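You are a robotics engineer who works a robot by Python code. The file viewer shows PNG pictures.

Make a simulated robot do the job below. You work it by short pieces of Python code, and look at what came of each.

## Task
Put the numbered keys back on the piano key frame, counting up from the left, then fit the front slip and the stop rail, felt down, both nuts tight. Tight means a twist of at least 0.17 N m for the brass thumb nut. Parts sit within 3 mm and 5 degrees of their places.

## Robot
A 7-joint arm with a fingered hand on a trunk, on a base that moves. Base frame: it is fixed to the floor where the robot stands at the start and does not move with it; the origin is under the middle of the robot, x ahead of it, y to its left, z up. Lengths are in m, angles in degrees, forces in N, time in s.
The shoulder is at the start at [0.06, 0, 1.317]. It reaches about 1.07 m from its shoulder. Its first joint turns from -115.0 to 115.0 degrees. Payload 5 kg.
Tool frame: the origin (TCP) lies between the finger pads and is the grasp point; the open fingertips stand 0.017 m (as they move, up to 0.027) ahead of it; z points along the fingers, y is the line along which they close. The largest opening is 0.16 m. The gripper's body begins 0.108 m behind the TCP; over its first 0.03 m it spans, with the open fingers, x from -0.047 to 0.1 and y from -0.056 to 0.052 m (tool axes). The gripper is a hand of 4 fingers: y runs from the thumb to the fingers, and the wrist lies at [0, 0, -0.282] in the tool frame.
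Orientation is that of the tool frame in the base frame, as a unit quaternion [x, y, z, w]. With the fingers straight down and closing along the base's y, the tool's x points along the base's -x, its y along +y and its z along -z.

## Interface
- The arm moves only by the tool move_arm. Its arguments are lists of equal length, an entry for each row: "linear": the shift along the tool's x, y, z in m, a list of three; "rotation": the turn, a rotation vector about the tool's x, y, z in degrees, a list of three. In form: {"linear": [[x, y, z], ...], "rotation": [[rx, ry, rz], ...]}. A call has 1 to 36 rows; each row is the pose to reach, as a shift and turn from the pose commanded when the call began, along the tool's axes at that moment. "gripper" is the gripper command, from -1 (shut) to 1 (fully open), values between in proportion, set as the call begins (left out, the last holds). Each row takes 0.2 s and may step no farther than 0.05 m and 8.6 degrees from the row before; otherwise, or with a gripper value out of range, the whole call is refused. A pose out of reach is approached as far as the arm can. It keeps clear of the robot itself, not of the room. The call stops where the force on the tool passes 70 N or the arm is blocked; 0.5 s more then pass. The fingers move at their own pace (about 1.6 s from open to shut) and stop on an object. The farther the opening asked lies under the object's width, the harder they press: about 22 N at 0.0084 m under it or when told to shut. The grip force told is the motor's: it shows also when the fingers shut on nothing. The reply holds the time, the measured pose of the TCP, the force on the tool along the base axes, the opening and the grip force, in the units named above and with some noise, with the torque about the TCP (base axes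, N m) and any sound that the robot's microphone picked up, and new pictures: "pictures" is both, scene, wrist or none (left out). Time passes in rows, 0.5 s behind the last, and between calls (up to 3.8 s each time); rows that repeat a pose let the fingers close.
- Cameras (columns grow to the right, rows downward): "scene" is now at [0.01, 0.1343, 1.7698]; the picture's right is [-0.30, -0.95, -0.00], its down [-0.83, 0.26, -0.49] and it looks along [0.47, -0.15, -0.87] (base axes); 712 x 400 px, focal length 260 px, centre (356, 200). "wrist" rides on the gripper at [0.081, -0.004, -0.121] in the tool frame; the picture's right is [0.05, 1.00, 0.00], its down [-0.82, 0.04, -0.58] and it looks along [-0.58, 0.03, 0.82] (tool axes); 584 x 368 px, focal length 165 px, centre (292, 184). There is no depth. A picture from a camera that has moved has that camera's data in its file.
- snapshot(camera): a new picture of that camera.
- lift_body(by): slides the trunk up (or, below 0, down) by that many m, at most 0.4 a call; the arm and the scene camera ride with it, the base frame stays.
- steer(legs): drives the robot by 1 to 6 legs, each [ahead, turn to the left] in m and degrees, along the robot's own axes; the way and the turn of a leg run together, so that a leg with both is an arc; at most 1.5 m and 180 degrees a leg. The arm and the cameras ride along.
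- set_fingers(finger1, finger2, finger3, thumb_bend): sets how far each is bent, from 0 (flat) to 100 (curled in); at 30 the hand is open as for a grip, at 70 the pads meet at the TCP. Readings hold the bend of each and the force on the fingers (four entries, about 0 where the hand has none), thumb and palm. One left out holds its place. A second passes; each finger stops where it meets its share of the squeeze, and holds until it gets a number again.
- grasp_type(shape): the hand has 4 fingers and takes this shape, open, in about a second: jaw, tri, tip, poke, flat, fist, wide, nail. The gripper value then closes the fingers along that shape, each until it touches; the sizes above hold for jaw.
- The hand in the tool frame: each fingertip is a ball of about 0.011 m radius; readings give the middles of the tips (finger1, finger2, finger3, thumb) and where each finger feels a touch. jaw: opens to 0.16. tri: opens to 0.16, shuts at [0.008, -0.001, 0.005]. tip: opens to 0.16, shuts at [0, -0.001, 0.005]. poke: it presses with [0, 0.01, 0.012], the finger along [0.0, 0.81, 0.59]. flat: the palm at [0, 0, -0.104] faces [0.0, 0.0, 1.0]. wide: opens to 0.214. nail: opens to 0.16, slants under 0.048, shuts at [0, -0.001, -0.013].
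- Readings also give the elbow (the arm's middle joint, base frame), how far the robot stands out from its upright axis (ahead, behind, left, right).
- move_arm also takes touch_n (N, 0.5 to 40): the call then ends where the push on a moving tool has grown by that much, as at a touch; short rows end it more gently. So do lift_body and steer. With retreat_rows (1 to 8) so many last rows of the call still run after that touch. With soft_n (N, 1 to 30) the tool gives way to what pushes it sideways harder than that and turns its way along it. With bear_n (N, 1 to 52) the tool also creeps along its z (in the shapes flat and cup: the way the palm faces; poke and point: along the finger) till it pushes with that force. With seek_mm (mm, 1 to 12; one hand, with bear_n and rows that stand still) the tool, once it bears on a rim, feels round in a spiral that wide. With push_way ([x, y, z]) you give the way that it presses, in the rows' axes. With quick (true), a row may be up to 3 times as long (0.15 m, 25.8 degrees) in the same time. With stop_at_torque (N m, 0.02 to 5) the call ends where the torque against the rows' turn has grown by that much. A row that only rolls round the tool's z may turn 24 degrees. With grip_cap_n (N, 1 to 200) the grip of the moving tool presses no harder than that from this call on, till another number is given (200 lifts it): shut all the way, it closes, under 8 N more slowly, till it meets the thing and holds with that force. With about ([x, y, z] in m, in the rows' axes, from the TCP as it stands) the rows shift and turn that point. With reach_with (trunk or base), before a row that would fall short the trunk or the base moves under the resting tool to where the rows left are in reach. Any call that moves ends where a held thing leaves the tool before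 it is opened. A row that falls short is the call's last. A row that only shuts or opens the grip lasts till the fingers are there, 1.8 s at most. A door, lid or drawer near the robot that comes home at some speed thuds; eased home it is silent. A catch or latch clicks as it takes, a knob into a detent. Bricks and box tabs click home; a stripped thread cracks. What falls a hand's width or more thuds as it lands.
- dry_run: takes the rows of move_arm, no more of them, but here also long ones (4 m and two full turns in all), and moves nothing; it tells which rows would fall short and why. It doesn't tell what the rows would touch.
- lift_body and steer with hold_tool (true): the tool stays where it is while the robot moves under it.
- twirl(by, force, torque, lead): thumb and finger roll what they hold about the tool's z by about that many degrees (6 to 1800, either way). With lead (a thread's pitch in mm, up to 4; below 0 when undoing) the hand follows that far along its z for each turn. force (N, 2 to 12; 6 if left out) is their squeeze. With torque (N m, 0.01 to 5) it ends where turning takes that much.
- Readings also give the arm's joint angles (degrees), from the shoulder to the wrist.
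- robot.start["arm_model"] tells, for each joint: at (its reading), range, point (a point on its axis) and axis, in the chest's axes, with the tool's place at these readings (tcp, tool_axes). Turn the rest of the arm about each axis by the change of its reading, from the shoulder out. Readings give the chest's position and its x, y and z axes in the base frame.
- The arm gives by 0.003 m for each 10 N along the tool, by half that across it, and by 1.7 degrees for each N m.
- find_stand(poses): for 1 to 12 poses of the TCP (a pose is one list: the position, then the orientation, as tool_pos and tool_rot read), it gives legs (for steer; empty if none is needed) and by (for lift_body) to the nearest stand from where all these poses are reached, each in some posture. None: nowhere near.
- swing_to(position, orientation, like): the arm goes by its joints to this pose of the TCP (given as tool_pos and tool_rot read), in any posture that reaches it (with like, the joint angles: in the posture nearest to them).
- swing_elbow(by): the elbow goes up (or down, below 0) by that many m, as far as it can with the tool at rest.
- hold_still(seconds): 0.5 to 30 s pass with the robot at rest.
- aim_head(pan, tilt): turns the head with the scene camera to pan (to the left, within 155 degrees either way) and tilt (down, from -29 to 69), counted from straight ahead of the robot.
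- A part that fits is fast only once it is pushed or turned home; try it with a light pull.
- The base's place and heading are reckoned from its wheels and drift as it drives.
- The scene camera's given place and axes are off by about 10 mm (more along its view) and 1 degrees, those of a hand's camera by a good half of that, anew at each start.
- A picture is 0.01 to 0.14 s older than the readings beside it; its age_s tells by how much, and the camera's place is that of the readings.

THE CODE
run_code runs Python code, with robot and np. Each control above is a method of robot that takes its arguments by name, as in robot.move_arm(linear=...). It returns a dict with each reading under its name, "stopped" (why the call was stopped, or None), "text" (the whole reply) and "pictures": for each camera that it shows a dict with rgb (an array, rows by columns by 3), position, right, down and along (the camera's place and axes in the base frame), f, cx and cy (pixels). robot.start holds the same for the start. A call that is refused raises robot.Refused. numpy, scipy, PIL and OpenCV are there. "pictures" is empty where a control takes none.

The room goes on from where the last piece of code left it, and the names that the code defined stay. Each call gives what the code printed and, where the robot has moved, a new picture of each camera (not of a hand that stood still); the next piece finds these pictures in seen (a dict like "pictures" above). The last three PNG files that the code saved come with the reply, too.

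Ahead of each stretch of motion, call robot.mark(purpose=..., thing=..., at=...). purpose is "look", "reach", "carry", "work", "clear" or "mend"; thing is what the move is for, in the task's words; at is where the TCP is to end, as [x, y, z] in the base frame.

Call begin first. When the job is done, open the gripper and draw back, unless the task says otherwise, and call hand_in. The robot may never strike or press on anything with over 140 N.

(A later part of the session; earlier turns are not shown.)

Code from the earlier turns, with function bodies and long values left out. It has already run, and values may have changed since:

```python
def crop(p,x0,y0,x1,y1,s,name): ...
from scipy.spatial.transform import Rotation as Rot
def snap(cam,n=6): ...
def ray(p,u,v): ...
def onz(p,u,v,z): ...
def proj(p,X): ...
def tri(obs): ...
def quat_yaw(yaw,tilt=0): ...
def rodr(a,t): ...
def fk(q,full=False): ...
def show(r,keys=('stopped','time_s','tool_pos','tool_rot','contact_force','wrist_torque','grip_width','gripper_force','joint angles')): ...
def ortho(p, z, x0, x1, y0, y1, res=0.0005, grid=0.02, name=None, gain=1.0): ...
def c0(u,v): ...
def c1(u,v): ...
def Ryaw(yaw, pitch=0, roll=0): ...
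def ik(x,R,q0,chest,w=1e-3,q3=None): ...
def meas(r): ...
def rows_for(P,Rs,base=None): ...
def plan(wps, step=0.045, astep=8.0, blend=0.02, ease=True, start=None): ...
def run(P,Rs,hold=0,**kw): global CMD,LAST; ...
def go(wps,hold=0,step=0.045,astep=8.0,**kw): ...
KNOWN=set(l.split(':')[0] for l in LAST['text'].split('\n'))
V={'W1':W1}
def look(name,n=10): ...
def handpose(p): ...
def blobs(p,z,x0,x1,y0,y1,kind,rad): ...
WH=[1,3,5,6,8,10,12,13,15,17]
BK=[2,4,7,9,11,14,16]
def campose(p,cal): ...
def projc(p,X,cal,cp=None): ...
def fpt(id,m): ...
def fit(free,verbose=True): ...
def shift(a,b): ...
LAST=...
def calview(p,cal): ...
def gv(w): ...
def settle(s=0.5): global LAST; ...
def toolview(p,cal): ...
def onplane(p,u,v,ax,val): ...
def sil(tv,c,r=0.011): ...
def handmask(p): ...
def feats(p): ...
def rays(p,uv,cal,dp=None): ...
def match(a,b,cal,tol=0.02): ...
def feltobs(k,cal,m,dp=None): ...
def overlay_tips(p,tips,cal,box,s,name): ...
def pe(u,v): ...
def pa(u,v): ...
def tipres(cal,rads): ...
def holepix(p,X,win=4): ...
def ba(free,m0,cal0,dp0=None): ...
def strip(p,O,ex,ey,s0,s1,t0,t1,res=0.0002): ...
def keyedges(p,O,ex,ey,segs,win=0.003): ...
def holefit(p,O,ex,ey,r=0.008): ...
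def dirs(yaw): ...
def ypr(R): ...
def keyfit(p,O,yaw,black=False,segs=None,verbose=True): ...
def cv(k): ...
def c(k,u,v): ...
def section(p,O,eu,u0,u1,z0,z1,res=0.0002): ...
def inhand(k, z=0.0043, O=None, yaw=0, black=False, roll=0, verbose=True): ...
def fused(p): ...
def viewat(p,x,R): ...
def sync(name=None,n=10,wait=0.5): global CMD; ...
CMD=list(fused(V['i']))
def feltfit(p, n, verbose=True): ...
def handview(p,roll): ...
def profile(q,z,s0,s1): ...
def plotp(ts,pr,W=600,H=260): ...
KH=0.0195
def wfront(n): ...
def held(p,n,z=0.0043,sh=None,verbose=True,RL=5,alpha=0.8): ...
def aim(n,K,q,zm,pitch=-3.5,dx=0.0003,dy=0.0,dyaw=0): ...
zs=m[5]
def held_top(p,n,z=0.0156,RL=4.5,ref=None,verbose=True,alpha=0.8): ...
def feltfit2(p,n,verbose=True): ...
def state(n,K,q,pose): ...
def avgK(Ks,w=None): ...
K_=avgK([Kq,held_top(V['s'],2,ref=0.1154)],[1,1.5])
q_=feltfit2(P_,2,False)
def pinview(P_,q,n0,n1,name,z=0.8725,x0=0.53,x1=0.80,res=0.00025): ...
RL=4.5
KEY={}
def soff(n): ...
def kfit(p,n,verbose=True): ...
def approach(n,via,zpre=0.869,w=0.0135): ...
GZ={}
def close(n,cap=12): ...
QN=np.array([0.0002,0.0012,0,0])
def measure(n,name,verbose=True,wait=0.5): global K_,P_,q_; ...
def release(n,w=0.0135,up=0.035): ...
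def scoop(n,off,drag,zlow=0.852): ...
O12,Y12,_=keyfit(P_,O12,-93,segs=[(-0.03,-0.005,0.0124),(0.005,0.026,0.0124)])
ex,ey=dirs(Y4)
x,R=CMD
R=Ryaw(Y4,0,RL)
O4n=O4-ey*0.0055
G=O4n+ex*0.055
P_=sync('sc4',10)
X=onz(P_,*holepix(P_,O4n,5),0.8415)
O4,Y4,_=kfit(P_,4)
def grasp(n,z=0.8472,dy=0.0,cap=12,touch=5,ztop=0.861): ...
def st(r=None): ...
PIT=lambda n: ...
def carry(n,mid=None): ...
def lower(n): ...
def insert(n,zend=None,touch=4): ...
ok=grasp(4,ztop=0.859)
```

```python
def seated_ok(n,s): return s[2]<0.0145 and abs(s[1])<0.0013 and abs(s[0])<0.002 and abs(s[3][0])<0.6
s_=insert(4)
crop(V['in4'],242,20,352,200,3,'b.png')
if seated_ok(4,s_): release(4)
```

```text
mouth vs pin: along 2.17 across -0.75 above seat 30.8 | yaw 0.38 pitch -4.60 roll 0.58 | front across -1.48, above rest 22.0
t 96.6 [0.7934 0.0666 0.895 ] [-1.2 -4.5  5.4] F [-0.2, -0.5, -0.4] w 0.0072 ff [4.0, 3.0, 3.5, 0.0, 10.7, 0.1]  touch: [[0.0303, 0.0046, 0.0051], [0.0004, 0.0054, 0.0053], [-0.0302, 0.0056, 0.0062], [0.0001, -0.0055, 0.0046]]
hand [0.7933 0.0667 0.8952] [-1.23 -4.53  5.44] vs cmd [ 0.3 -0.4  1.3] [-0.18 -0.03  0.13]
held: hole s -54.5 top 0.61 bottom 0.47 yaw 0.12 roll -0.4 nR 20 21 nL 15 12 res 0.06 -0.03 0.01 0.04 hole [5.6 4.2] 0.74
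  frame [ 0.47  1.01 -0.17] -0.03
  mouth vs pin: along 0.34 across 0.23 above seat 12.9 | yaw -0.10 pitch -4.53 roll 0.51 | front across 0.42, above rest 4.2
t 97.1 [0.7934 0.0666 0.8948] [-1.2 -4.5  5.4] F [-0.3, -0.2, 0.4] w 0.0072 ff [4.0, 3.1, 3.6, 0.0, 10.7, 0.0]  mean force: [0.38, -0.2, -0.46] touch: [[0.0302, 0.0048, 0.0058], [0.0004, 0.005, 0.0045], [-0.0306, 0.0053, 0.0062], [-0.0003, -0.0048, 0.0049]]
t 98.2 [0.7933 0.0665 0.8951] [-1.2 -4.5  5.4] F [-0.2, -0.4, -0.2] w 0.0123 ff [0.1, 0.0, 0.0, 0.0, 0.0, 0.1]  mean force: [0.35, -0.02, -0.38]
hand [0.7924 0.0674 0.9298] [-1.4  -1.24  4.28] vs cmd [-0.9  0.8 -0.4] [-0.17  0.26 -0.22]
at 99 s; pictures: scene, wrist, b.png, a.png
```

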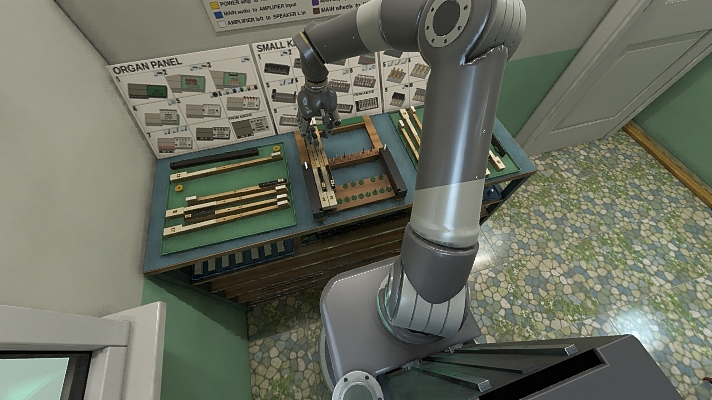

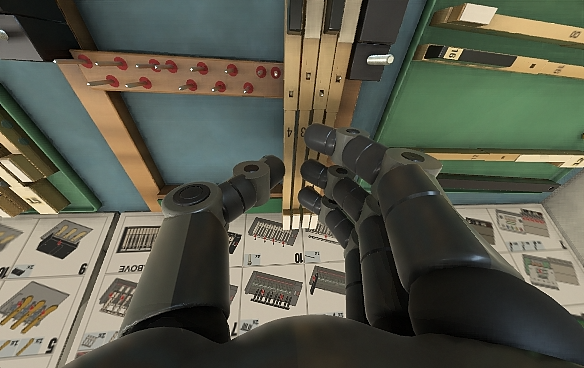

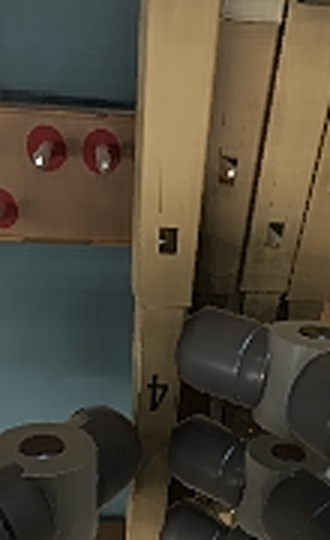

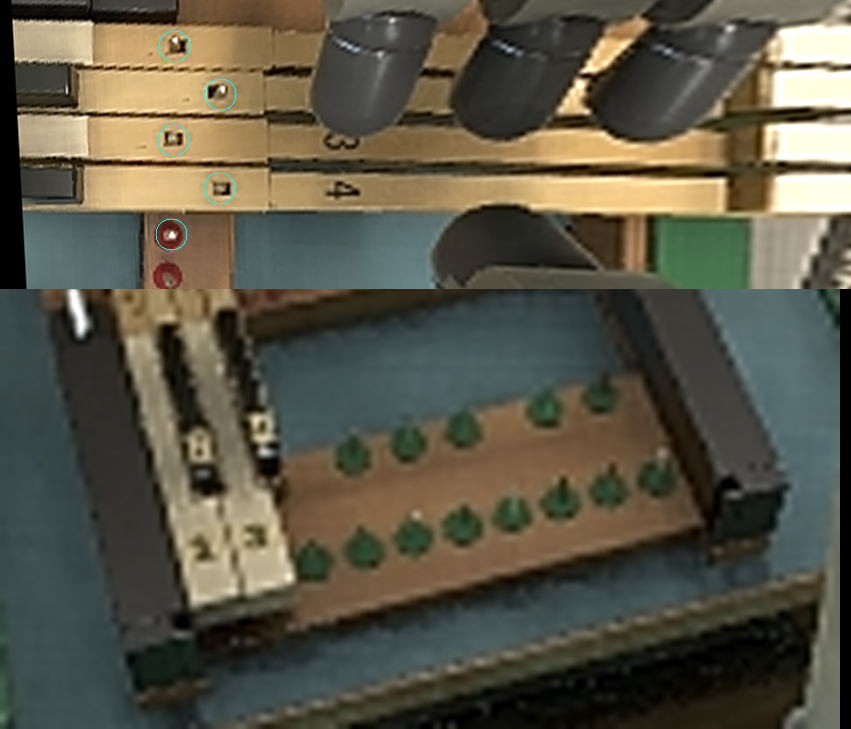

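```python
P_,ok=approach(5,[((0.79,0.04,0.945),Ryaw(-1,0,RL)),((0.777,-0.38,0.94),Ryaw(-1.5,0,RL))],w=0.0103)
if ok: ok=grasp(5,z=0.8503,dy=0.0006)
print(ok)
crop(V.get('grip5',V['pre5']),212,0,372,280,2.6,'a.png')
```

```text
hand [ 0.7774 -0.4565  0.8663] [-1.42 -0.13  4.59] vs cmd [ 2.5 -2.2 -2.7] [ 0.08 -0.13  0.09]
key [ 0.7036 -0.4509  0.843 ] -1.635 {'n': (14, 21), 'rms': 0.17, 'wf': 12.87, 'wr': 10.35, 'hole': array([0.03, 5.43, 4.16]), 'dark': 0.31}
moved [-2.4  1.6  0. ] -0.14
t 104.4 [ 0.7712 -0.4518  0.8511] [-2.  -0.   4.6] F [-0.2, -0.3, 0.6] w 0.011 ff [0.4, 0.1, 0.2, 0.0, 0.4, 0.0]  touch: [[0.0302, 0.0288, 0.0103], -, -, [-0.0008, -0.0305, 0.0049]]
t 105.2 [ 0.7712 -0.4517  0.851 ] [-2.  -0.2  4.6] F [0.1, -0.1, 0.1] w 0.0067 ff [1.2, 0.5, 1.6, 0.0, 3.1, 0.0]  mean force: [0.23, -0.11, 0.75] touch: [[0.0298, 0.003, 0.0075], [-0.0001, 0.0041, 0.0071], [-0.031, 0.0058, 0.008], [0.0, -0.0062, 0.0062]]
hand [ 0.771  -0.4512  0.8507] [-1.92 -0.13  4.6 ] vs cmd [-1.6  1.   0.4] [-0.28 -0.13  0.1 ]
depth 0.007671034272617838
False
at 105 s; pictures: scene, wrist, a.png
```

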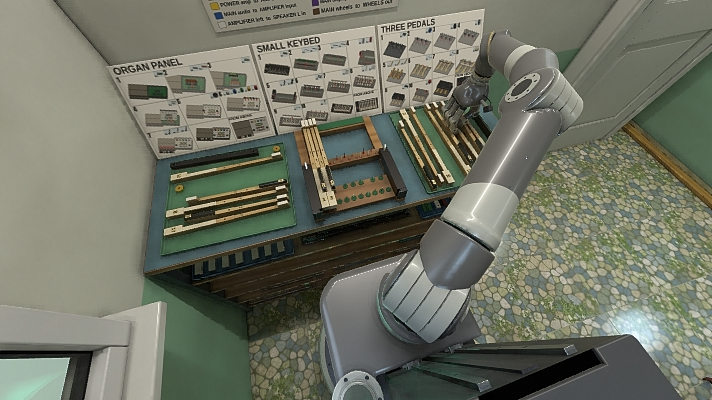

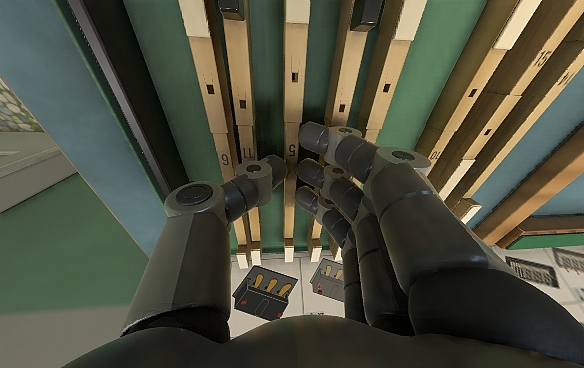

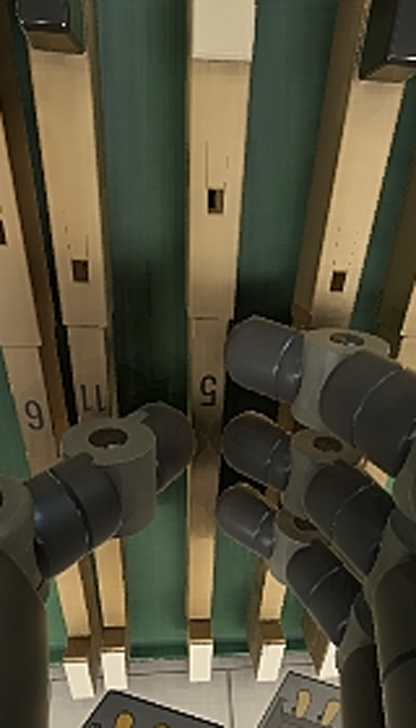

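```python
settle();st();print(LAST['gripper_force'],LAST['fingertips'])
```

```text
t 105.7 [ 0.7713 -0.4517  0.8509] [-1.8 -0.2  4.6] F [-0.3, 0.6, 0.5] w 0.0055 ff [3.3, 2.9, 5.1, 0.1, 11.2, 0.0]  mean force: [0.08, -0.19, 0.61] touch: [[0.0305, 0.0038, 0.0071], [0.0, 0.0044, 0.0083], [-0.0307, 0.0051, 0.008], [-0.0004, -0.0059, 0.0072]]
11.8 [[0.0299, 0.0137, 0.0058], [0.0, 0.013, 0.006], [-0.0302, 0.0122, 0.0073], [0.0, -0.0161, 0.0043]]
at 106 s; pictures: scene, wrist
```

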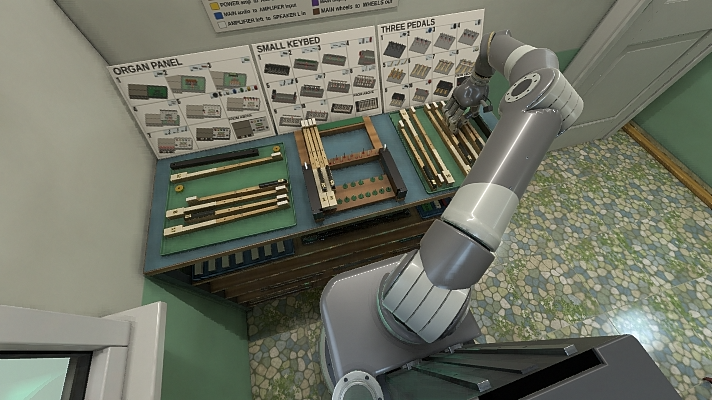

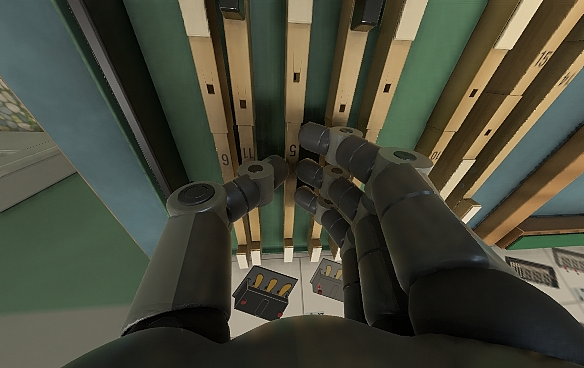

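```python
P_=sync('grip5',8,wait=0);GZ[5]=CMD[0][2]-0.843
def close(n,cap=12):
    go([tuple(CMD)],hold=1,gripper=-1,grip_cap_n=cap)
    if LAST['finger forces'][4]<8: settle()
    st();p=sync('grip%d'%n,6,wait=0);GZ[n]=CMD[0][2]-KEY[n][0][2];print('depth',round(GZ[n],4))
    ff=LAST['finger forces'];return min(ff[:3])>1.5 and ff[4]>6 and 0.004<LAST['grip_width']<0.0105
def carry(n,mid=None,lifted=0.0):
    pitch=PIT(n);K=held(V['grip%d'%n],n,z=GZ[n],RL=RL)
    e=(Ryaw(0,0,RL)*K[1]).as_euler('ZYX',degrees=True);K=(K[0],Ryaw(0,0,RL).inv()*Rot.from_euler('ZYX',[e[0]*0.5,0,-0.5],degrees=True))
    T,RT=aim(n,K,QN,zs+0.047,pitch)
    robot.mark(purpose='carry',thing='key %d'%n,at=[float(T[0]),float(T[1]),0.894])
    x,R=CMD;x=x-[0,0,lifted];y0=KEY[n][1];yT=ypr(RT)[0]
    def at(f,z,fr):
        p=x+(T-x)*f;p[2]=z;return p,Ryaw(y0+(yT-y0)*fr,pitch*fr,RL)
    wp=[(x+[0,0,0.012],R,0.008)]*(lifted==0)+[(x+[0,0,0.05],R,0.025),(*at(0.08,0.94,0.08),0.035),at(0.25,0.96,0.3)]+(mid or [])+[at(0.88,0.96,1.0),(T+[0,0,0.012],RT,0.02),(T,RT,0.012)]
    go(wp,step=0.045,astep=7.5);st()
    return measure(n,'over%d'%n)
robot.mark(purpose='carry',thing='key 5',at=[0.793,0.054,0.894])
x,R=CMD;go([(x+[0,0,0.015],R)],step=0.006);st()
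P_=sync('lift5',8,wait=0);held(V['grip5'],5,z=GZ[5],RL=RL);K=held(V['lift5'],5,z=GZ[5],RL=RL)
ok=LAST['finger forces'][4]>8 and LAST['grip_width']>0.0045
if ok:
    s_=carry(5,lifted=0.015)
    if abs(s_[0])<0.005 and abs(s_[1])<0.005: s_=lower(5)
```

```text
hand [ 0.7709 -0.4513  0.8506] [-1.84 -0.18  4.62] vs cmd [-0.  -0.1 -0.1] [ 0.07 -0.05  0.01]
t 107.0 [ 0.7704 -0.45    0.867 ] [-2.  -0.2  4.6] F [-0.3, -0.1, -0.4] w 0.0 ff [0.0, 0.0, 0.0, 0.0, 0.1, 0.0] STOP stopped in row 3: the held thing left the tool; the commande 
hand [ 0.7711 -0.45    0.8665] [-1.89 -0.1   4.57] vs cmd [ 0.7  0.  -0.5] [ 0.07  0.05 -0.01]
held: hole s -67.4 top -1.00 bottom -0.87 yaw 0.74 roll 0.4 nR 20 21 nL 15 12 res -0.08 -0.08 -0.0 -0.07 hole [5.4 4.1] -1.05
held: hole s -70.3 top 1.59 bottom 1.59 yaw 0.00 roll -0.0 nR 0 0 nL 0 0 res None None None None hole [9.  4.4] 1.59
at 107 s; pictures: scene, wrist
```

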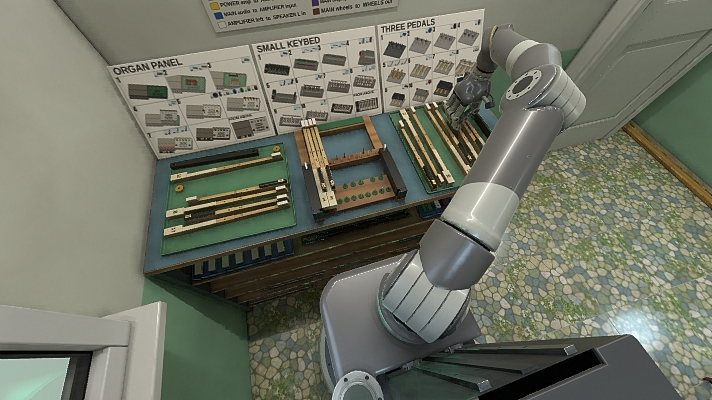

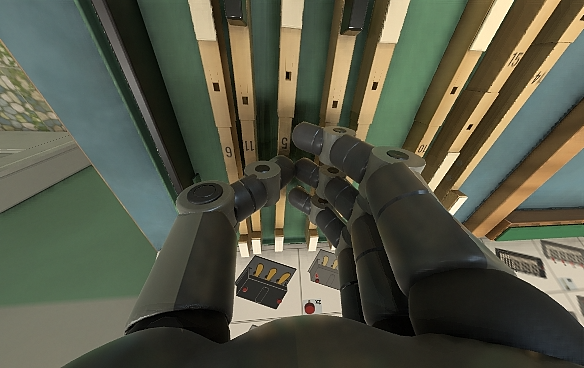

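```python
P_=sync('slip5',12)
for n,(u,v) in {5:(287,76),11:(245,100),6:(216,86),7:(335,104),13:(376,85)}.items():
    X=onz(P_,u+.5,v+.5,0.843);wf=wfront(n)
    O,yw,_=keyfit(P_,X,-1.5,segs=([(-0.034,-0.005,wf),(0.005,0.012,wf),(0.018,0.035,0.0101)] if n in BK else [(-0.03,-0.005,wf),(0.005,0.026,wf),(0.031,0.045,0.0101)]));KEY[n]=(O,yw)
ortho(P_,0.843,0.66,0.93,-0.60,-0.30,0.0004,0.02,'a.png')
G5=viewat(V['grip5'],*V['grip5']['pose']);N_=viewat(V['n'],*V['n']['pose'])
print('slip top corner',tri([(N_,74.5,156.5),(cv('a'),52/2.5,34/2.5)]),tri([(cv('W1'),150+436/4,60+226/4),(cv('a'),52/2.5,34/2.5)]))
crop(V['n'],60,130,170,260,6,'b.png')
```

```text
hand [ 0.7711 -0.4499  0.8665] [-1.89 -0.1   4.57] vs cmd [ 0.   0.1 -0. ] [0. 0. 0.]
key [ 0.7035 -0.4531  0.843 ] -3.692 {'n': (15, 1), 'rms': 0.08, 'wf': 13.25, 'wr': 10.89, 'hole': array([0.14, 5.18, 3.84]), 'dark': 0.09}
key [ 0.72   -0.4857  0.843 ] -2.386 {'n': (12, 6), 'rms': 0.07, 'wf': 12.28, 'wr': 10.21, 'hole': array([0.1 , 5.68, 4.43]), 'dark': 0.32}
key [ 0.7114 -0.5049  0.843 ] -1.298 {'n': (15, 5), 'rms': 0.12, 'wf': 12.21, 'wr': 10.04, 'hole': array([0.06, 5.38, 4.18]), 'dark': 0.22}
key [ 0.722  -0.4151  0.843 ] -1.02 {'n': (12, 0), 'rms': 0.02, 'wf': 12.29, 'wr': None, 'hole': array([-0.06,  5.51,  4.19]), 'dark': 0.21}
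key [ 0.7085 -0.3858  0.843 ] -0.326 {'n': (15, 5), 'rms': 0.31, 'wf': 12.97, 'wr': 10.25, 'hole': array([0.02, 5.35, 4.19]), 'dark': 0.17}
slip top corner (array([ 0.5932, -0.5545,  0.852 ]), [array([-1.7,  0.3]), array([1.5, 0.3])]) (array([ 0.5916, -0.5494,  0.8565]), [array([-0.4,  1.2]), array([-0.2, -2.5])])
at 109 s; pictures: scene, wrist, a.png, b.png
```

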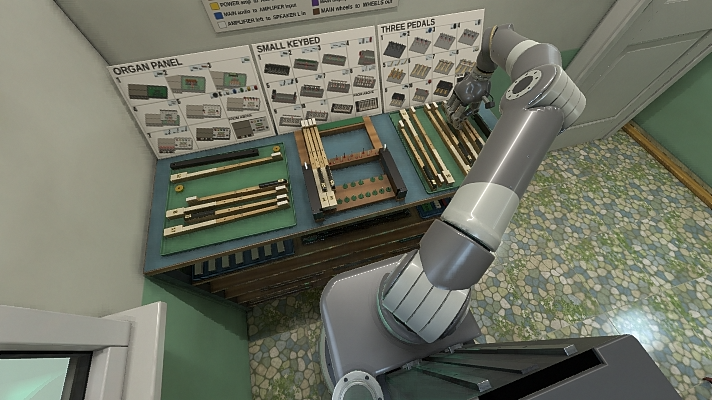

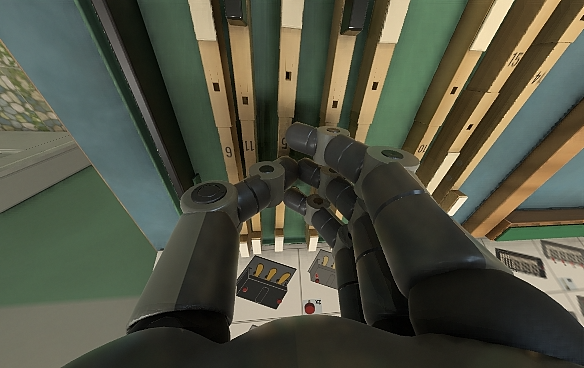

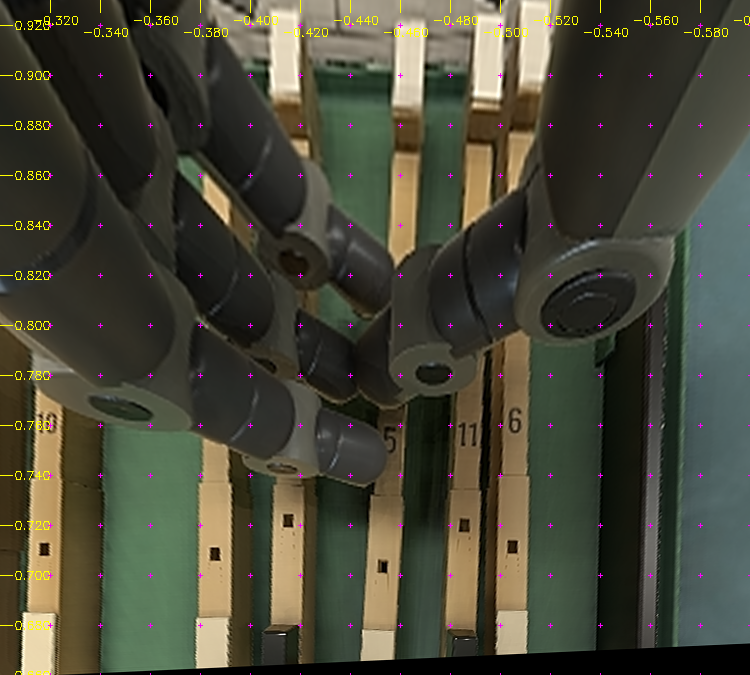

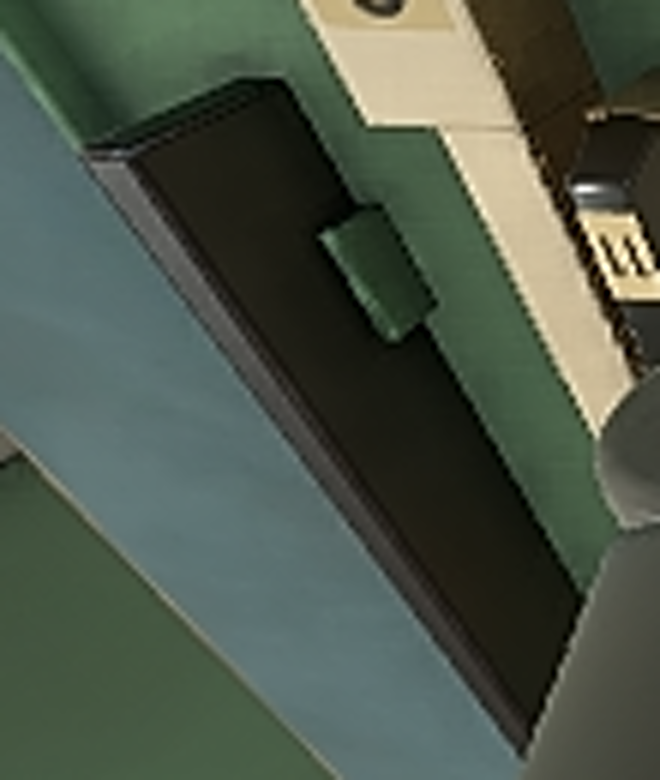

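```python
robot.mark(purpose='mend',thing='key 5',at=[0.772,-0.450,0.8465])
R=Ryaw(-2.4,0,RL);G=np.array([0.7724,-0.457,0])
go([(G+[0,0.002,0.863],R)],hold=2,gripper=gv(0.0108),step=0.004);st()
go([(G+[0,0.002,0.8535],R),(G+[0,0.0085,0.8525],R),(G+[0,0.007,0.851],R),(G+[0,0.007,0.8463],R)],step=0.003,touch_n=7);st()
P_=sync('sc5',10);KEY[5]=(KEY[5][0]+[0,0.004,0],-2);O,yw,_=kfit(P_,5);KEY[5]=(O,yw);print(O+dirs(yw)[0]*0.069)
crop(V['sc5'],212,0,372,280,2.6,'a.png')
```

```text
t 109.6 [ 0.7725 -0.4546  0.8629] [-2.4 -0.1  4.6] F [0.0, -0.1, -0.2] w 0.0093 ff [0.0, 0.0, 0.0, 0.1, 0.0, 0.0]  mean force: [0.77, 0.16, 0.19]
t 111.7 [ 0.7718 -0.4508  0.8458] [-2.4 -0.   4.6] F [0.5, -0.2, 0.5] w 0.01 ff [0.3, 0.0, 0.2, 0.0, 0.6, 0.1]  touch: [[0.0303, 0.033, 0.0045], -, -, [-0.0003, -0.0248, 0.0015]]
hand [ 0.7726 -0.4505  0.8459] [-2.32 -0.06  4.58] vs cmd [ 0.2 -0.5 -0.4] [ 0.08 -0.06  0.08]
key [ 0.7034 -0.4492  0.843 ] -0.76 {'n': (15, 23), 'rms': 0.29, 'wf': 12.94, 'wr': 10.65, 'hole': array([0.04, 5.46, 4.06]), 'dark': 0.22}
[ 0.7724 -0.4501  0.843 ]
at 112 s; pictures: scene, wrist, a.png
```

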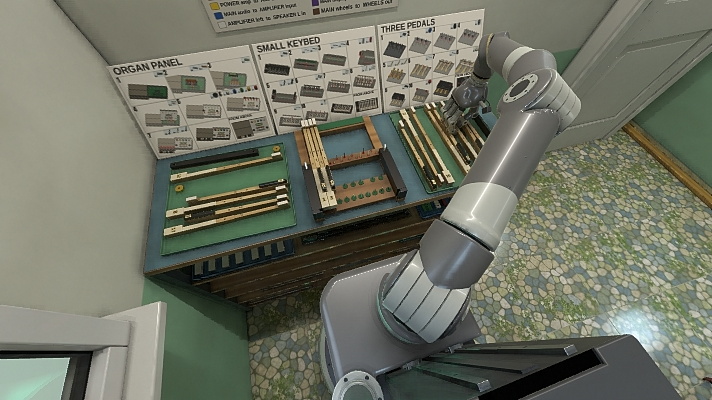

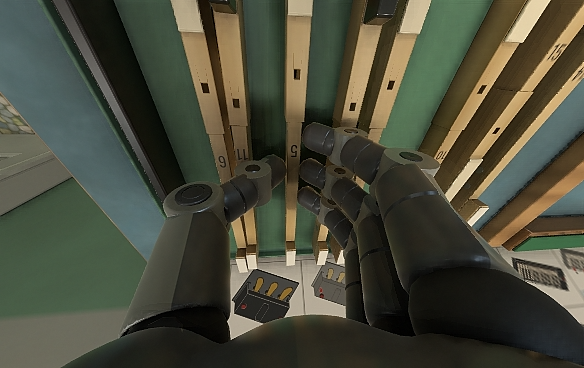

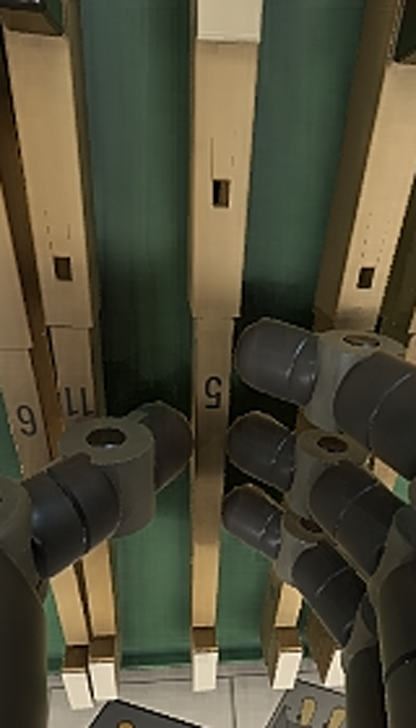

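```python
x,R=CMD
go([(x+[0,0.0004,0.0004],Ryaw(-1.0,0,RL))],hold=1,gripper=-1,grip_cap_n=12)
if LAST['finger forces'][4]<8: settle()
st();P_=sync('grip5',8,wait=0);GZ[5]=CMD[0][2]-0.843;print(GZ[5])
if LAST['finger forces'][4]>8:
    s_=carry(5)
    if abs(s_[0])<0.005 and abs(s_[1])<0.005: s_=lower(5)
```

```text
t 113.1 [ 0.7718 -0.4494  0.8454] [-1.3  0.1  4.6] F [0.2, -0.2, 0.2] w 0.0048 ff [3.4, 3.6, 3.7, 0.1, 10.6, 0.0]  touch: [[0.0296, 0.0034, 0.0057], [-0.0005, 0.0047, 0.0058], [-0.03, 0.005, 0.0062], [0.0, -0.0058, 0.0059]]
hand [ 0.773  -0.4496  0.845 ] [-1.35  0.02  4.58] vs cmd [ 0.3  0.4 -1.3] [-0.35  0.02  0.08]
0.001992667004418469
held: hole s -69.2 top -0.84 bottom -0.69 yaw 0.73 roll 0.4 nR 21 21 nL 15 12 res -0.12 0.02 0.01 -0.09 hole [5.4 4.1] -0.88
t 117.2 [0.7894 0.0545 0.9289] [-0.8 -3.2  4.8] F [0.8, 0.7, -0.7] w 0.0043 ff [4.0, 4.1, 4.2, 0.0, 12.4, 0.0]  touch: [[0.0303, 0.0046, 0.0061], [0.0007, 0.0053, 0.0059], [-0.0298, 0.0053, 0.0054], [0.0005, -0.0054, 0.005]]
hand [0.7892 0.0543 0.9279] [-0.9  -3.21  4.86] vs cmd [-4.9  0.6  1.3] [ 0.45  0.29 -0.16]
held: hole s -69.0 top -0.31 bottom -0.82 yaw 0.49 roll -1.5 nR 21 20 nL 6 12 res -0.05 -0.05 0.04 -0.02 hole [5.3 4.2] -0.27
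  frame [-0.45  1.01  0.25] 0.02
  mouth vs pin: along -3.87 across 0.03 above seat 48.4 | yaw 0.56 pitch -3.21 roll -1.16 | front across -1.42, above rest 40.2
hand [0.7954 0.0522 0.9098] [-1.63 -3.68  6.01] vs cmd [ 2.2 -0.9 -0.5] [-0.16 -0.19 -0.02]
held: hole s -69.0 top -0.44 bottom -0.75 yaw 0.49 roll -0.9 nR 21 20 nL 15 12 res -0.02 -0.02 0.09 -0.04 hole [5.3 4.1] -0.27
  frame [-0.04  0.52  0.03] 0.01
  mouth vs pin: along 2.23 across -0.10 above seat 30.0 | yaw -0.17 pitch -3.69 roll 0.58 | front across 0.32, above rest 20.5
at 119 s; pictures: scene, wrist
```

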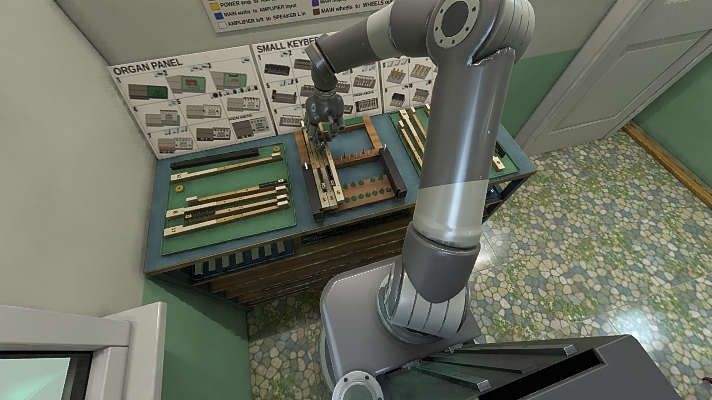

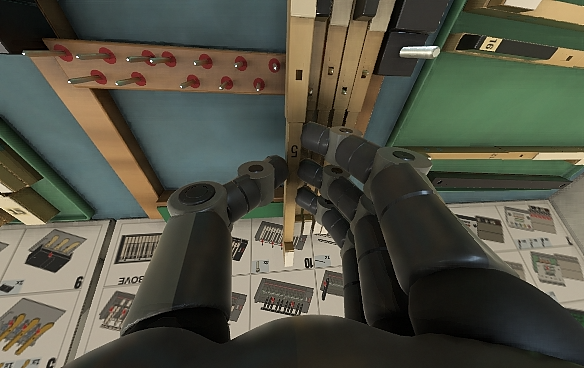

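```python
PIT=lambda n:-4.5 if n in BK else -3.9
def insert(n,touch=4.5,ztcp=0.8936):
    pitch=PIT(n);h0=state(n,K_,q_,CMD)[2]
    zend=ztcp-GZ[n]-KH-soff(n)*np.sin(np.radians(-pitch))-zs
    go([aim(n,K_,q_,zs+min(h0,0.029),pitch),aim(n,K_,q_,zs+0.0275,pitch),aim(n,K_,q_,zs+zend,pitch)],step=0.003,astep=0.4,touch_n=touch);st()
    s=measure(n,'in%d'%n);print('  mean F',[l for l in LAST['text'].split('\n') if l.startswith('mean')]);return s
def seated_ok(n,s):
    L=0.1472 if n in WH else 0.110
    return s[2]<0.0165 and abs(s[1])<0.0013 and abs(s[0])<0.002 and abs(s[3][0])<0.6 and s[2]+L*np.radians(s[3][1])<0.0068
s_=insert(5)
if seated_ok(5,s_): release(5)
```

```text
mouth vs pin: along 2.23 across -0.10 above seat 30.0 | yaw -0.17 pitch -3.69 roll 0.58 | front across 0.32, above rest 20.5
t 121.6 [0.7947 0.0536 0.894 ] [-1.6 -3.8  5.4] F [-0.3, 0.6, 0.9] w 0.0039 ff [6.1, 3.9, 4.0, 0.1, 12.6, 0.1] STOP stopped in row 7: the force on the tool changed by as much a touch: [[0.0323, 0.0055, 0.0094], [-0.0003, 0.0045, 0.0058], [-0.03, 0.0047, 0.0059], [-0.0004, -0.0056, 0.0046]]
hand [0.7934 0.0527 0.8942] [-1.64 -3.95  5.39] vs cmd [-1.3 -0.9  0.2] [-0.08 -0.13 -0.06]
held: hole s -69.0 top -0.95 bottom -0.71 yaw 0.48 roll 0.7 nR 21 21 nL 15 12 res -0.04 0.04 0.07 -0.07 hole [5.3 4.2] -0.77
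  frame [-0.49  0.9  -0.01] 0.0
  mouth vs pin: along 0.72 across -0.18 above seat 14.1 | yaw -0.18 pitch -3.96 roll 1.58 | front across 0.28, above rest 3.9
  mean F ['mean force: [0.37, 0.36, 0.72]']
t 123.5 [0.7929 0.0535 0.8937] [-1.6 -3.9  5.3] F [0.1, 0.1, -1.0] w 0.0122 ff [0.0, 0.0, 0.0, 0.0, 0.1, 0.0]  mean force: [0.19, -0.04, 0.48]
hand [0.7932 0.052  0.9296] [-1.49 -1.56  4.78] vs cmd [-0.2 -0.7  0.4] [ 0.16 -0.06  0.28]
at 125 s; pictures: scene, wrist, a.png
```

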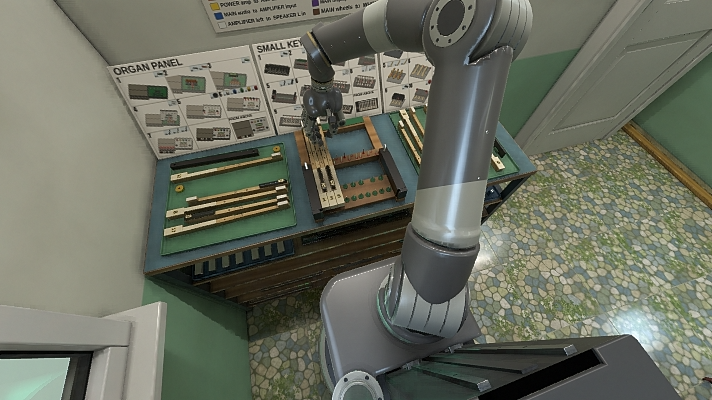

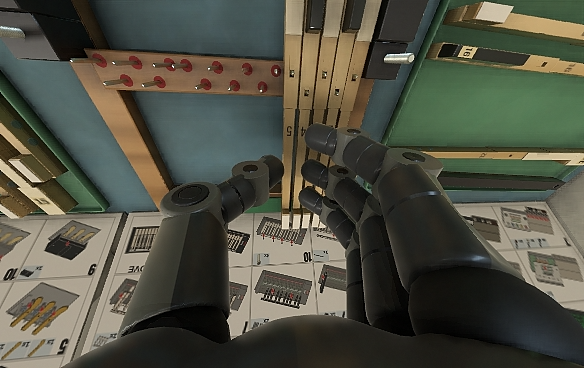

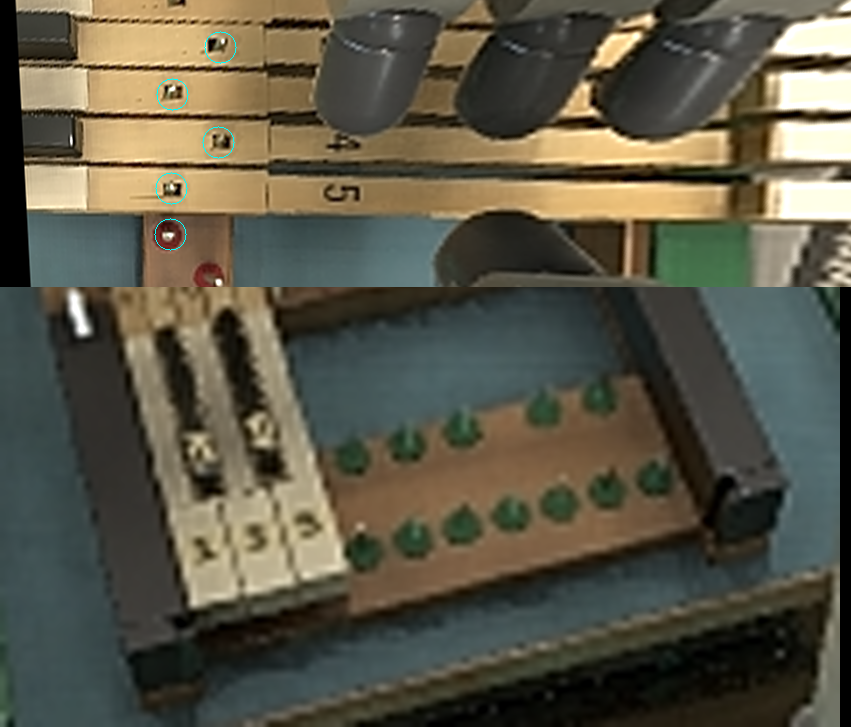

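```python
lin,rot=rows_for([np.array([0.78,-0.477,0.875]),np.array([0.78,-0.506,0.862]),np.array([0.78,-0.502,0.846])],[Ryaw(-2,0,RL)]*3)
print(robot.dry_run(linear=lin,rotation=rot)['text'])
robot.mark(purpose='reach',thing='key 6',at=[0.779,-0.477,0.862])
go([((0.79,0.02,0.945),Ryaw(-1,0,RL)),((0.779,-0.41,0.94),Ryaw(-2,0,RL)),((0.779,-0.477,0.893),Ryaw(-2,0,RL)),((0.779,-0.477,0.874),Ryaw(-2,0,RL),0.012)],gripper=gv(0.0105));st()
P_=sync('pre6',12)
ortho(P_,0.843,0.66,0.92,-0.58,-0.36,0.0003,0.02,'a.png')
```

```text
every row is in reach
fingertips at the last pose, as now bent (base frame): [[0.75, -0.481, 0.845], [0.78, -0.483, 0.845], [0.81, -0.483, 0.845], [0.779, -0.52, 0.844]]
t 128.0 [ 0.7782 -0.4763  0.8769] [-2.1  0.1  4.4] F [-0.1, 0.6, 0.4] w 0.0126 ff [0.0, 0.0, 0.1, 0.1, 0.1, 0.1]  
hand [ 0.779  -0.4764  0.8759] [-2.05  0.01  4.4 ] vs cmd [0.  0.6 1.9] [-0.05  0.01 -0.1 ]
at 128 s; pictures: scene, wrist, a.png
```

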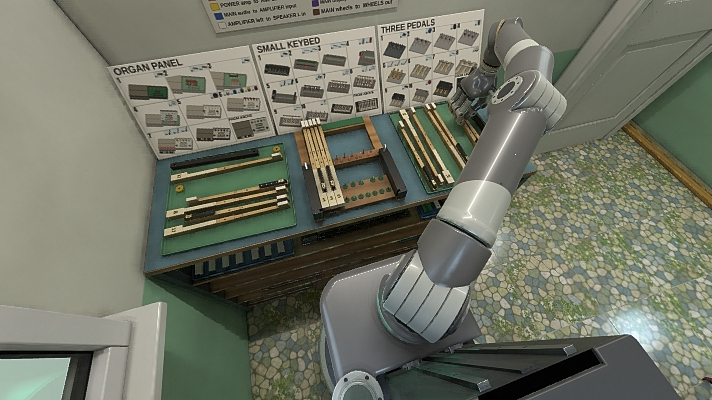

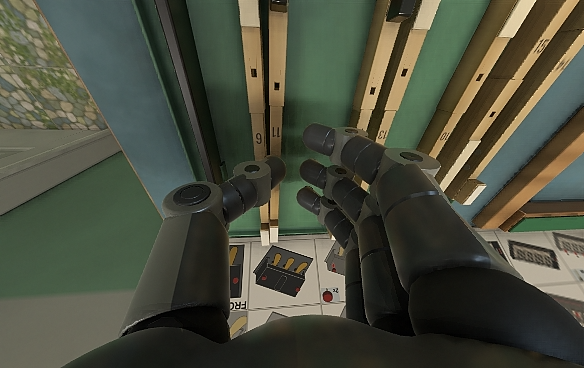

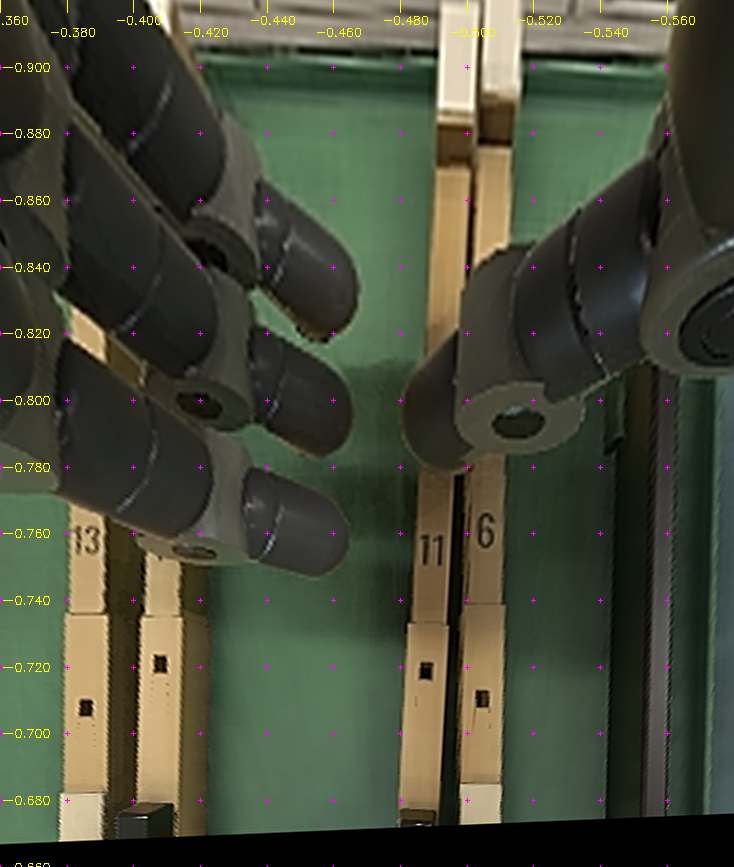

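```python
R=Ryaw(-2,0,RL)
robot.mark(purpose='work',thing='key 11, slid aside to free key 6',at=[0.777,-0.453,0.860])
go([((0.777,-0.4783,0.867),R),((0.777,-0.4783,0.860),R)],step=0.003,touch_n=4.5);st()
P_=sync('hook',6,wait=0);print(LAST['fingertips'][3])
x=CMD[0]
if x[2]<0.8625:
    go([((0.777,x[1]+0.026,0.8598),R)],step=0.004,touch_n=7);st()
    P_=sync('hook2',10)
ortho(P_,0.843,0.66,0.92,-0.58,-0.36,0.0004,0.02,'a.png')
```

```text
t 130.1 [ 0.7773 -0.4788  0.8623] [-2.1 -0.   4.4] F [-0.2, -1.5, 1.0] w 0.0124 ff [0.1, 0.1, 0.1, 0.0, 1.0, 0.0]  touch: [-, -, -, [-0.0007, -0.02, 0.0161]]
hand [ 0.7781 -0.4784  0.8617] [-2.06 -0.03  4.3 ] vs cmd [ 1.1 -0.1  1.7] [-0.06 -0.03 -0.2 ]
[-0.0003, -0.0178, 0.0038]
t 131.9 [ 0.7752 -0.4518  0.8614] [-2.1 -0.   3.9] F [-0.1, -0.7, 4.2] w 0.011 ff [0.0, 0.1, 0.0, 0.1, 5.0, 0.0]  touch: [-, -, -, [0.0011, -0.0191, 0.017]]
hand [ 0.7756 -0.4535  0.8613] [-2.07 -0.11  4.09] vs cmd [-1.4 -1.1  1.5] [-0.07 -0.11 -0.41]
at 132 s; pictures: scene, wrist, a.png
```

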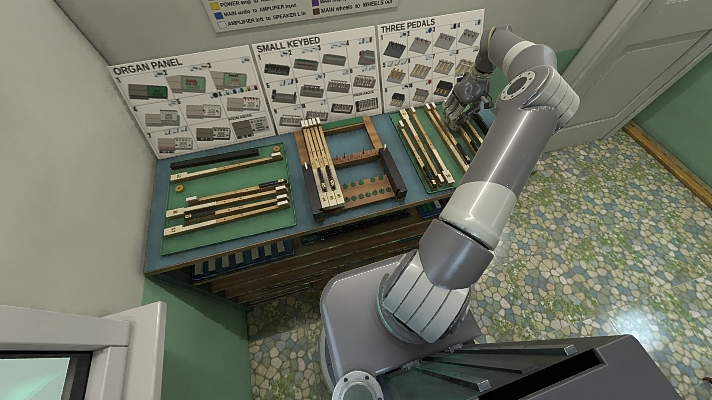

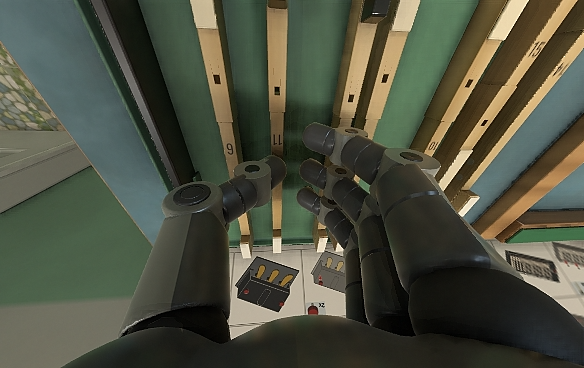

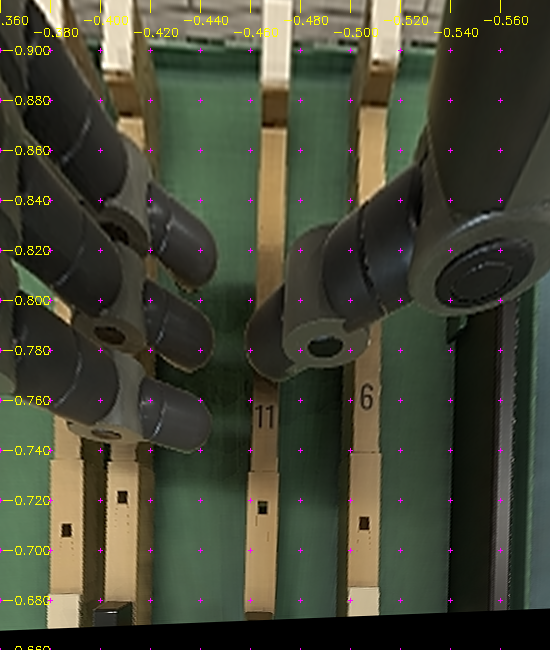

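```python
KEY[6]=(np.array([0.711,-0.5055,0.843]),-1.2)
KEY[11]=(np.array([0.7175,-0.4648,0.843]),-1.6);KEY[7]=(np.array([0.7215,-0.4088,0.843]),-1.0)
robot.mark(purpose='reach',thing='key 6',at=[0.78,-0.504,0.8465])
x=CMD[0];R=Ryaw(-1.2,0,RL)
go([(x+[0,-0.001,0.008],R,0.005),((0.779,-0.497,0.871),R,0.012),((0.78,-0.506,0.868),R,0.008)])
P_=sync('pre6',10);O,yw,info=kfit(P_,6)
if info['n'][1]>10:
    KEY[6]=(O,yw);ex,ey=dirs(yw);G=(O+ex*0.069)*[1,1,0];R=Ryaw(yw,0,RL)
    go([(G+[0,0.0003,0.86],R),(G+[0,0.0008,0.8515],R),(G+[0,0.0035,0.8505],R),(G+[0,0.003,0.8467],R)],step=0.004,touch_n=6);st()
    P_=sync('sc6',8);KEY[6]=(O+[0,0.002,0],yw);O,yw,_=kfit(P_,6);KEY[6]=(O,yw);print(O+dirs(yw)[0]*0.069)
```

```text
hand [ 0.7795 -0.5038  0.8675] [-1.13  0.07  5.02] vs cmd [-0.5  2.2 -0.5] [0.07 0.07 0.52]
key [ 0.7106 -0.505   0.843 ] -1.211 {'n': (16, 28), 'rms': 0.23, 'wf': 12.27, 'wr': 10.42, 'hole': array([0.07, 5.36, 4.19]), 'dark': 0.12}
t 136.5 [ 0.7792 -0.5043  0.8445] [-1.1  0.3  4.6] F [0.4, 0.1, 0.0] w 0.0123 ff [0.5, 0.5, 0.8, 0.0, 1.8, 0.0]  touch: [[0.0297, 0.005, 0.0042], [-0.0004, 0.0051, 0.0045], [-0.0302, 0.0054, 0.0053], [-0.0001, -0.0049, 0.0045]]
hand [ 0.7799 -0.5047  0.845 ] [-1.15  0.22  4.49] vs cmd [ 0.4 -1.2 -1.7] [ 0.06  0.22 -0.01]
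key [ 0.7103 -0.5028  0.843 ] -1.102 {'n': (14, 36), 'rms': 0.25, 'wf': 12.3, 'wr': 10.49, 'hole': array([0.09, 5.34, 4.22]), 'dark': 0.16}
[ 0.7793 -0.5042  0.843 ]
at 137 s; pictures: scene, wrist
```

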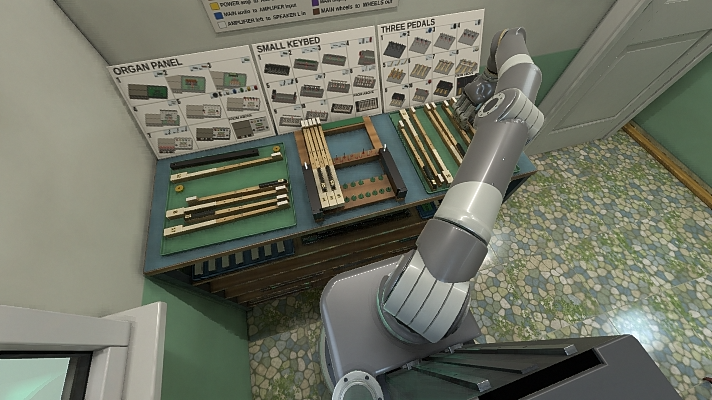

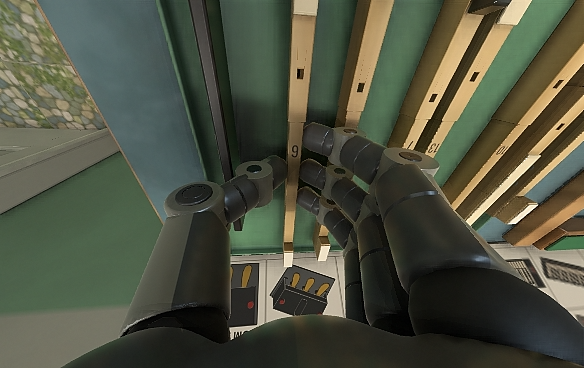

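```python
def close(n,cap=12):
    go([tuple(CMD)],hold=1,gripper=-1,grip_cap_n=cap)
    if LAST['finger forces'][4]<8: settle()
    st();p=sync('grip%d'%n,6,wait=0);GZ[n]=CMD[0][2]-KEY[n][0][2];print('depth',round(GZ[n],4))
    ff=LAST['finger forces'];return min(ff[:3])>1.5 and ff[4]>7 and CMD[0][2]<0.8478
def deliver(n,mid=None):
    s=carry(n,mid)
    if LAST['finger forces'][4]<6 or abs(s[0])>0.007 or abs(s[1])>0.006: print('CHECK');return False
    s=lower(n)
    if abs(s[0])>0.003 or abs(s[1])>0.002 or abs(s[3][0])>1.0: print('CHECK');return False
    s=insert(n)
    if not seated_ok(n,s): print('CHECK');return False
    release(n);return True
if close(6): print(deliver(6))
```

```text
t 138.2 [ 0.7795 -0.5044  0.8449] [-1.1  0.3  4.6] F [0.6, -0.1, -0.4] w 0.0114 ff [2.6, 2.3, 3.0, 0.1, 7.7, 0.0]  mean force: [0.02, -0.4, -0.03] touch: [[0.0303, 0.0061, 0.0054], [-0.0003, 0.0057, 0.0037], [-0.0302, 0.0047, 0.0055], [0.0005, -0.0048, 0.0032]]
hand [ 0.7799 -0.5047  0.845 ] [-1.15  0.21  4.49] vs cmd [ 0. -0. -0.] [ 0.   -0.01  0.  ]
depth 0.002
held: hole s -69.6 top 1.27 bottom 1.55 yaw -0.22 roll 0.8 nR 21 21 nL 15 12 res -0.04 0.02 0.01 -0.07 hole [5.4 4.2] 1.18
t 142.4 [0.7915 0.0406 0.9275] [-1.1 -4.1  4.6] F [-0.1, -0.3, -1.5] w 0.0113 ff [2.7, 2.1, 2.8, 0.0, 7.9, 0.0]  touch: [[0.0296, 0.0059, 0.0058], [0.0001, 0.0046, 0.0038], [-0.0305, 0.005, 0.0046], [-0.0006, -0.0049, 0.0046]]
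hand [0.7917 0.0392 0.9272] [-0.95 -4.06  4.75] vs cmd [-2.3  1.1  0.2] [-0.07 -0.16 -0.24]
held: hole s -69.3 top 1.35 bottom 0.82 yaw -0.31 roll -1.5 nR 19 19 nL 4 12 res 0.03 -0.14 -0.26 0.01 hole [5.5 4.1] 1.32
  frame [-0.16  1.35  0.17] -0.03
  mouth vs pin: along -1.30 across 0.16 above seat 46.8 | yaw -0.25 pitch -4.06 roll -1.26 | front across 0.80, above rest 36.4
hand [0.7962 0.0384 0.9097] [-0.51 -3.95  5.91] vs cmd [ 2.8 -0.5 -1. ] [ 0.19 -0.04 -0.1 ]
held: hole s -69.5 top -0.18 bottom -0.63 yaw 0.65 roll -1.3 nR 21 20 nL 14 12 res -0.06 0.07 0.08 -0.16 hole [5.3 4.1] -0.07
  frame [ 0.54  0.58 -0.08] -0.0
  mouth vs pin: along 2.24 across -1.39 above seat 29.7 | yaw 1.14 pitch -3.96 roll 0.06 | front across -4.31, above rest 19.5
CHECK
False
at 145 s; pictures: scene, wrist
```

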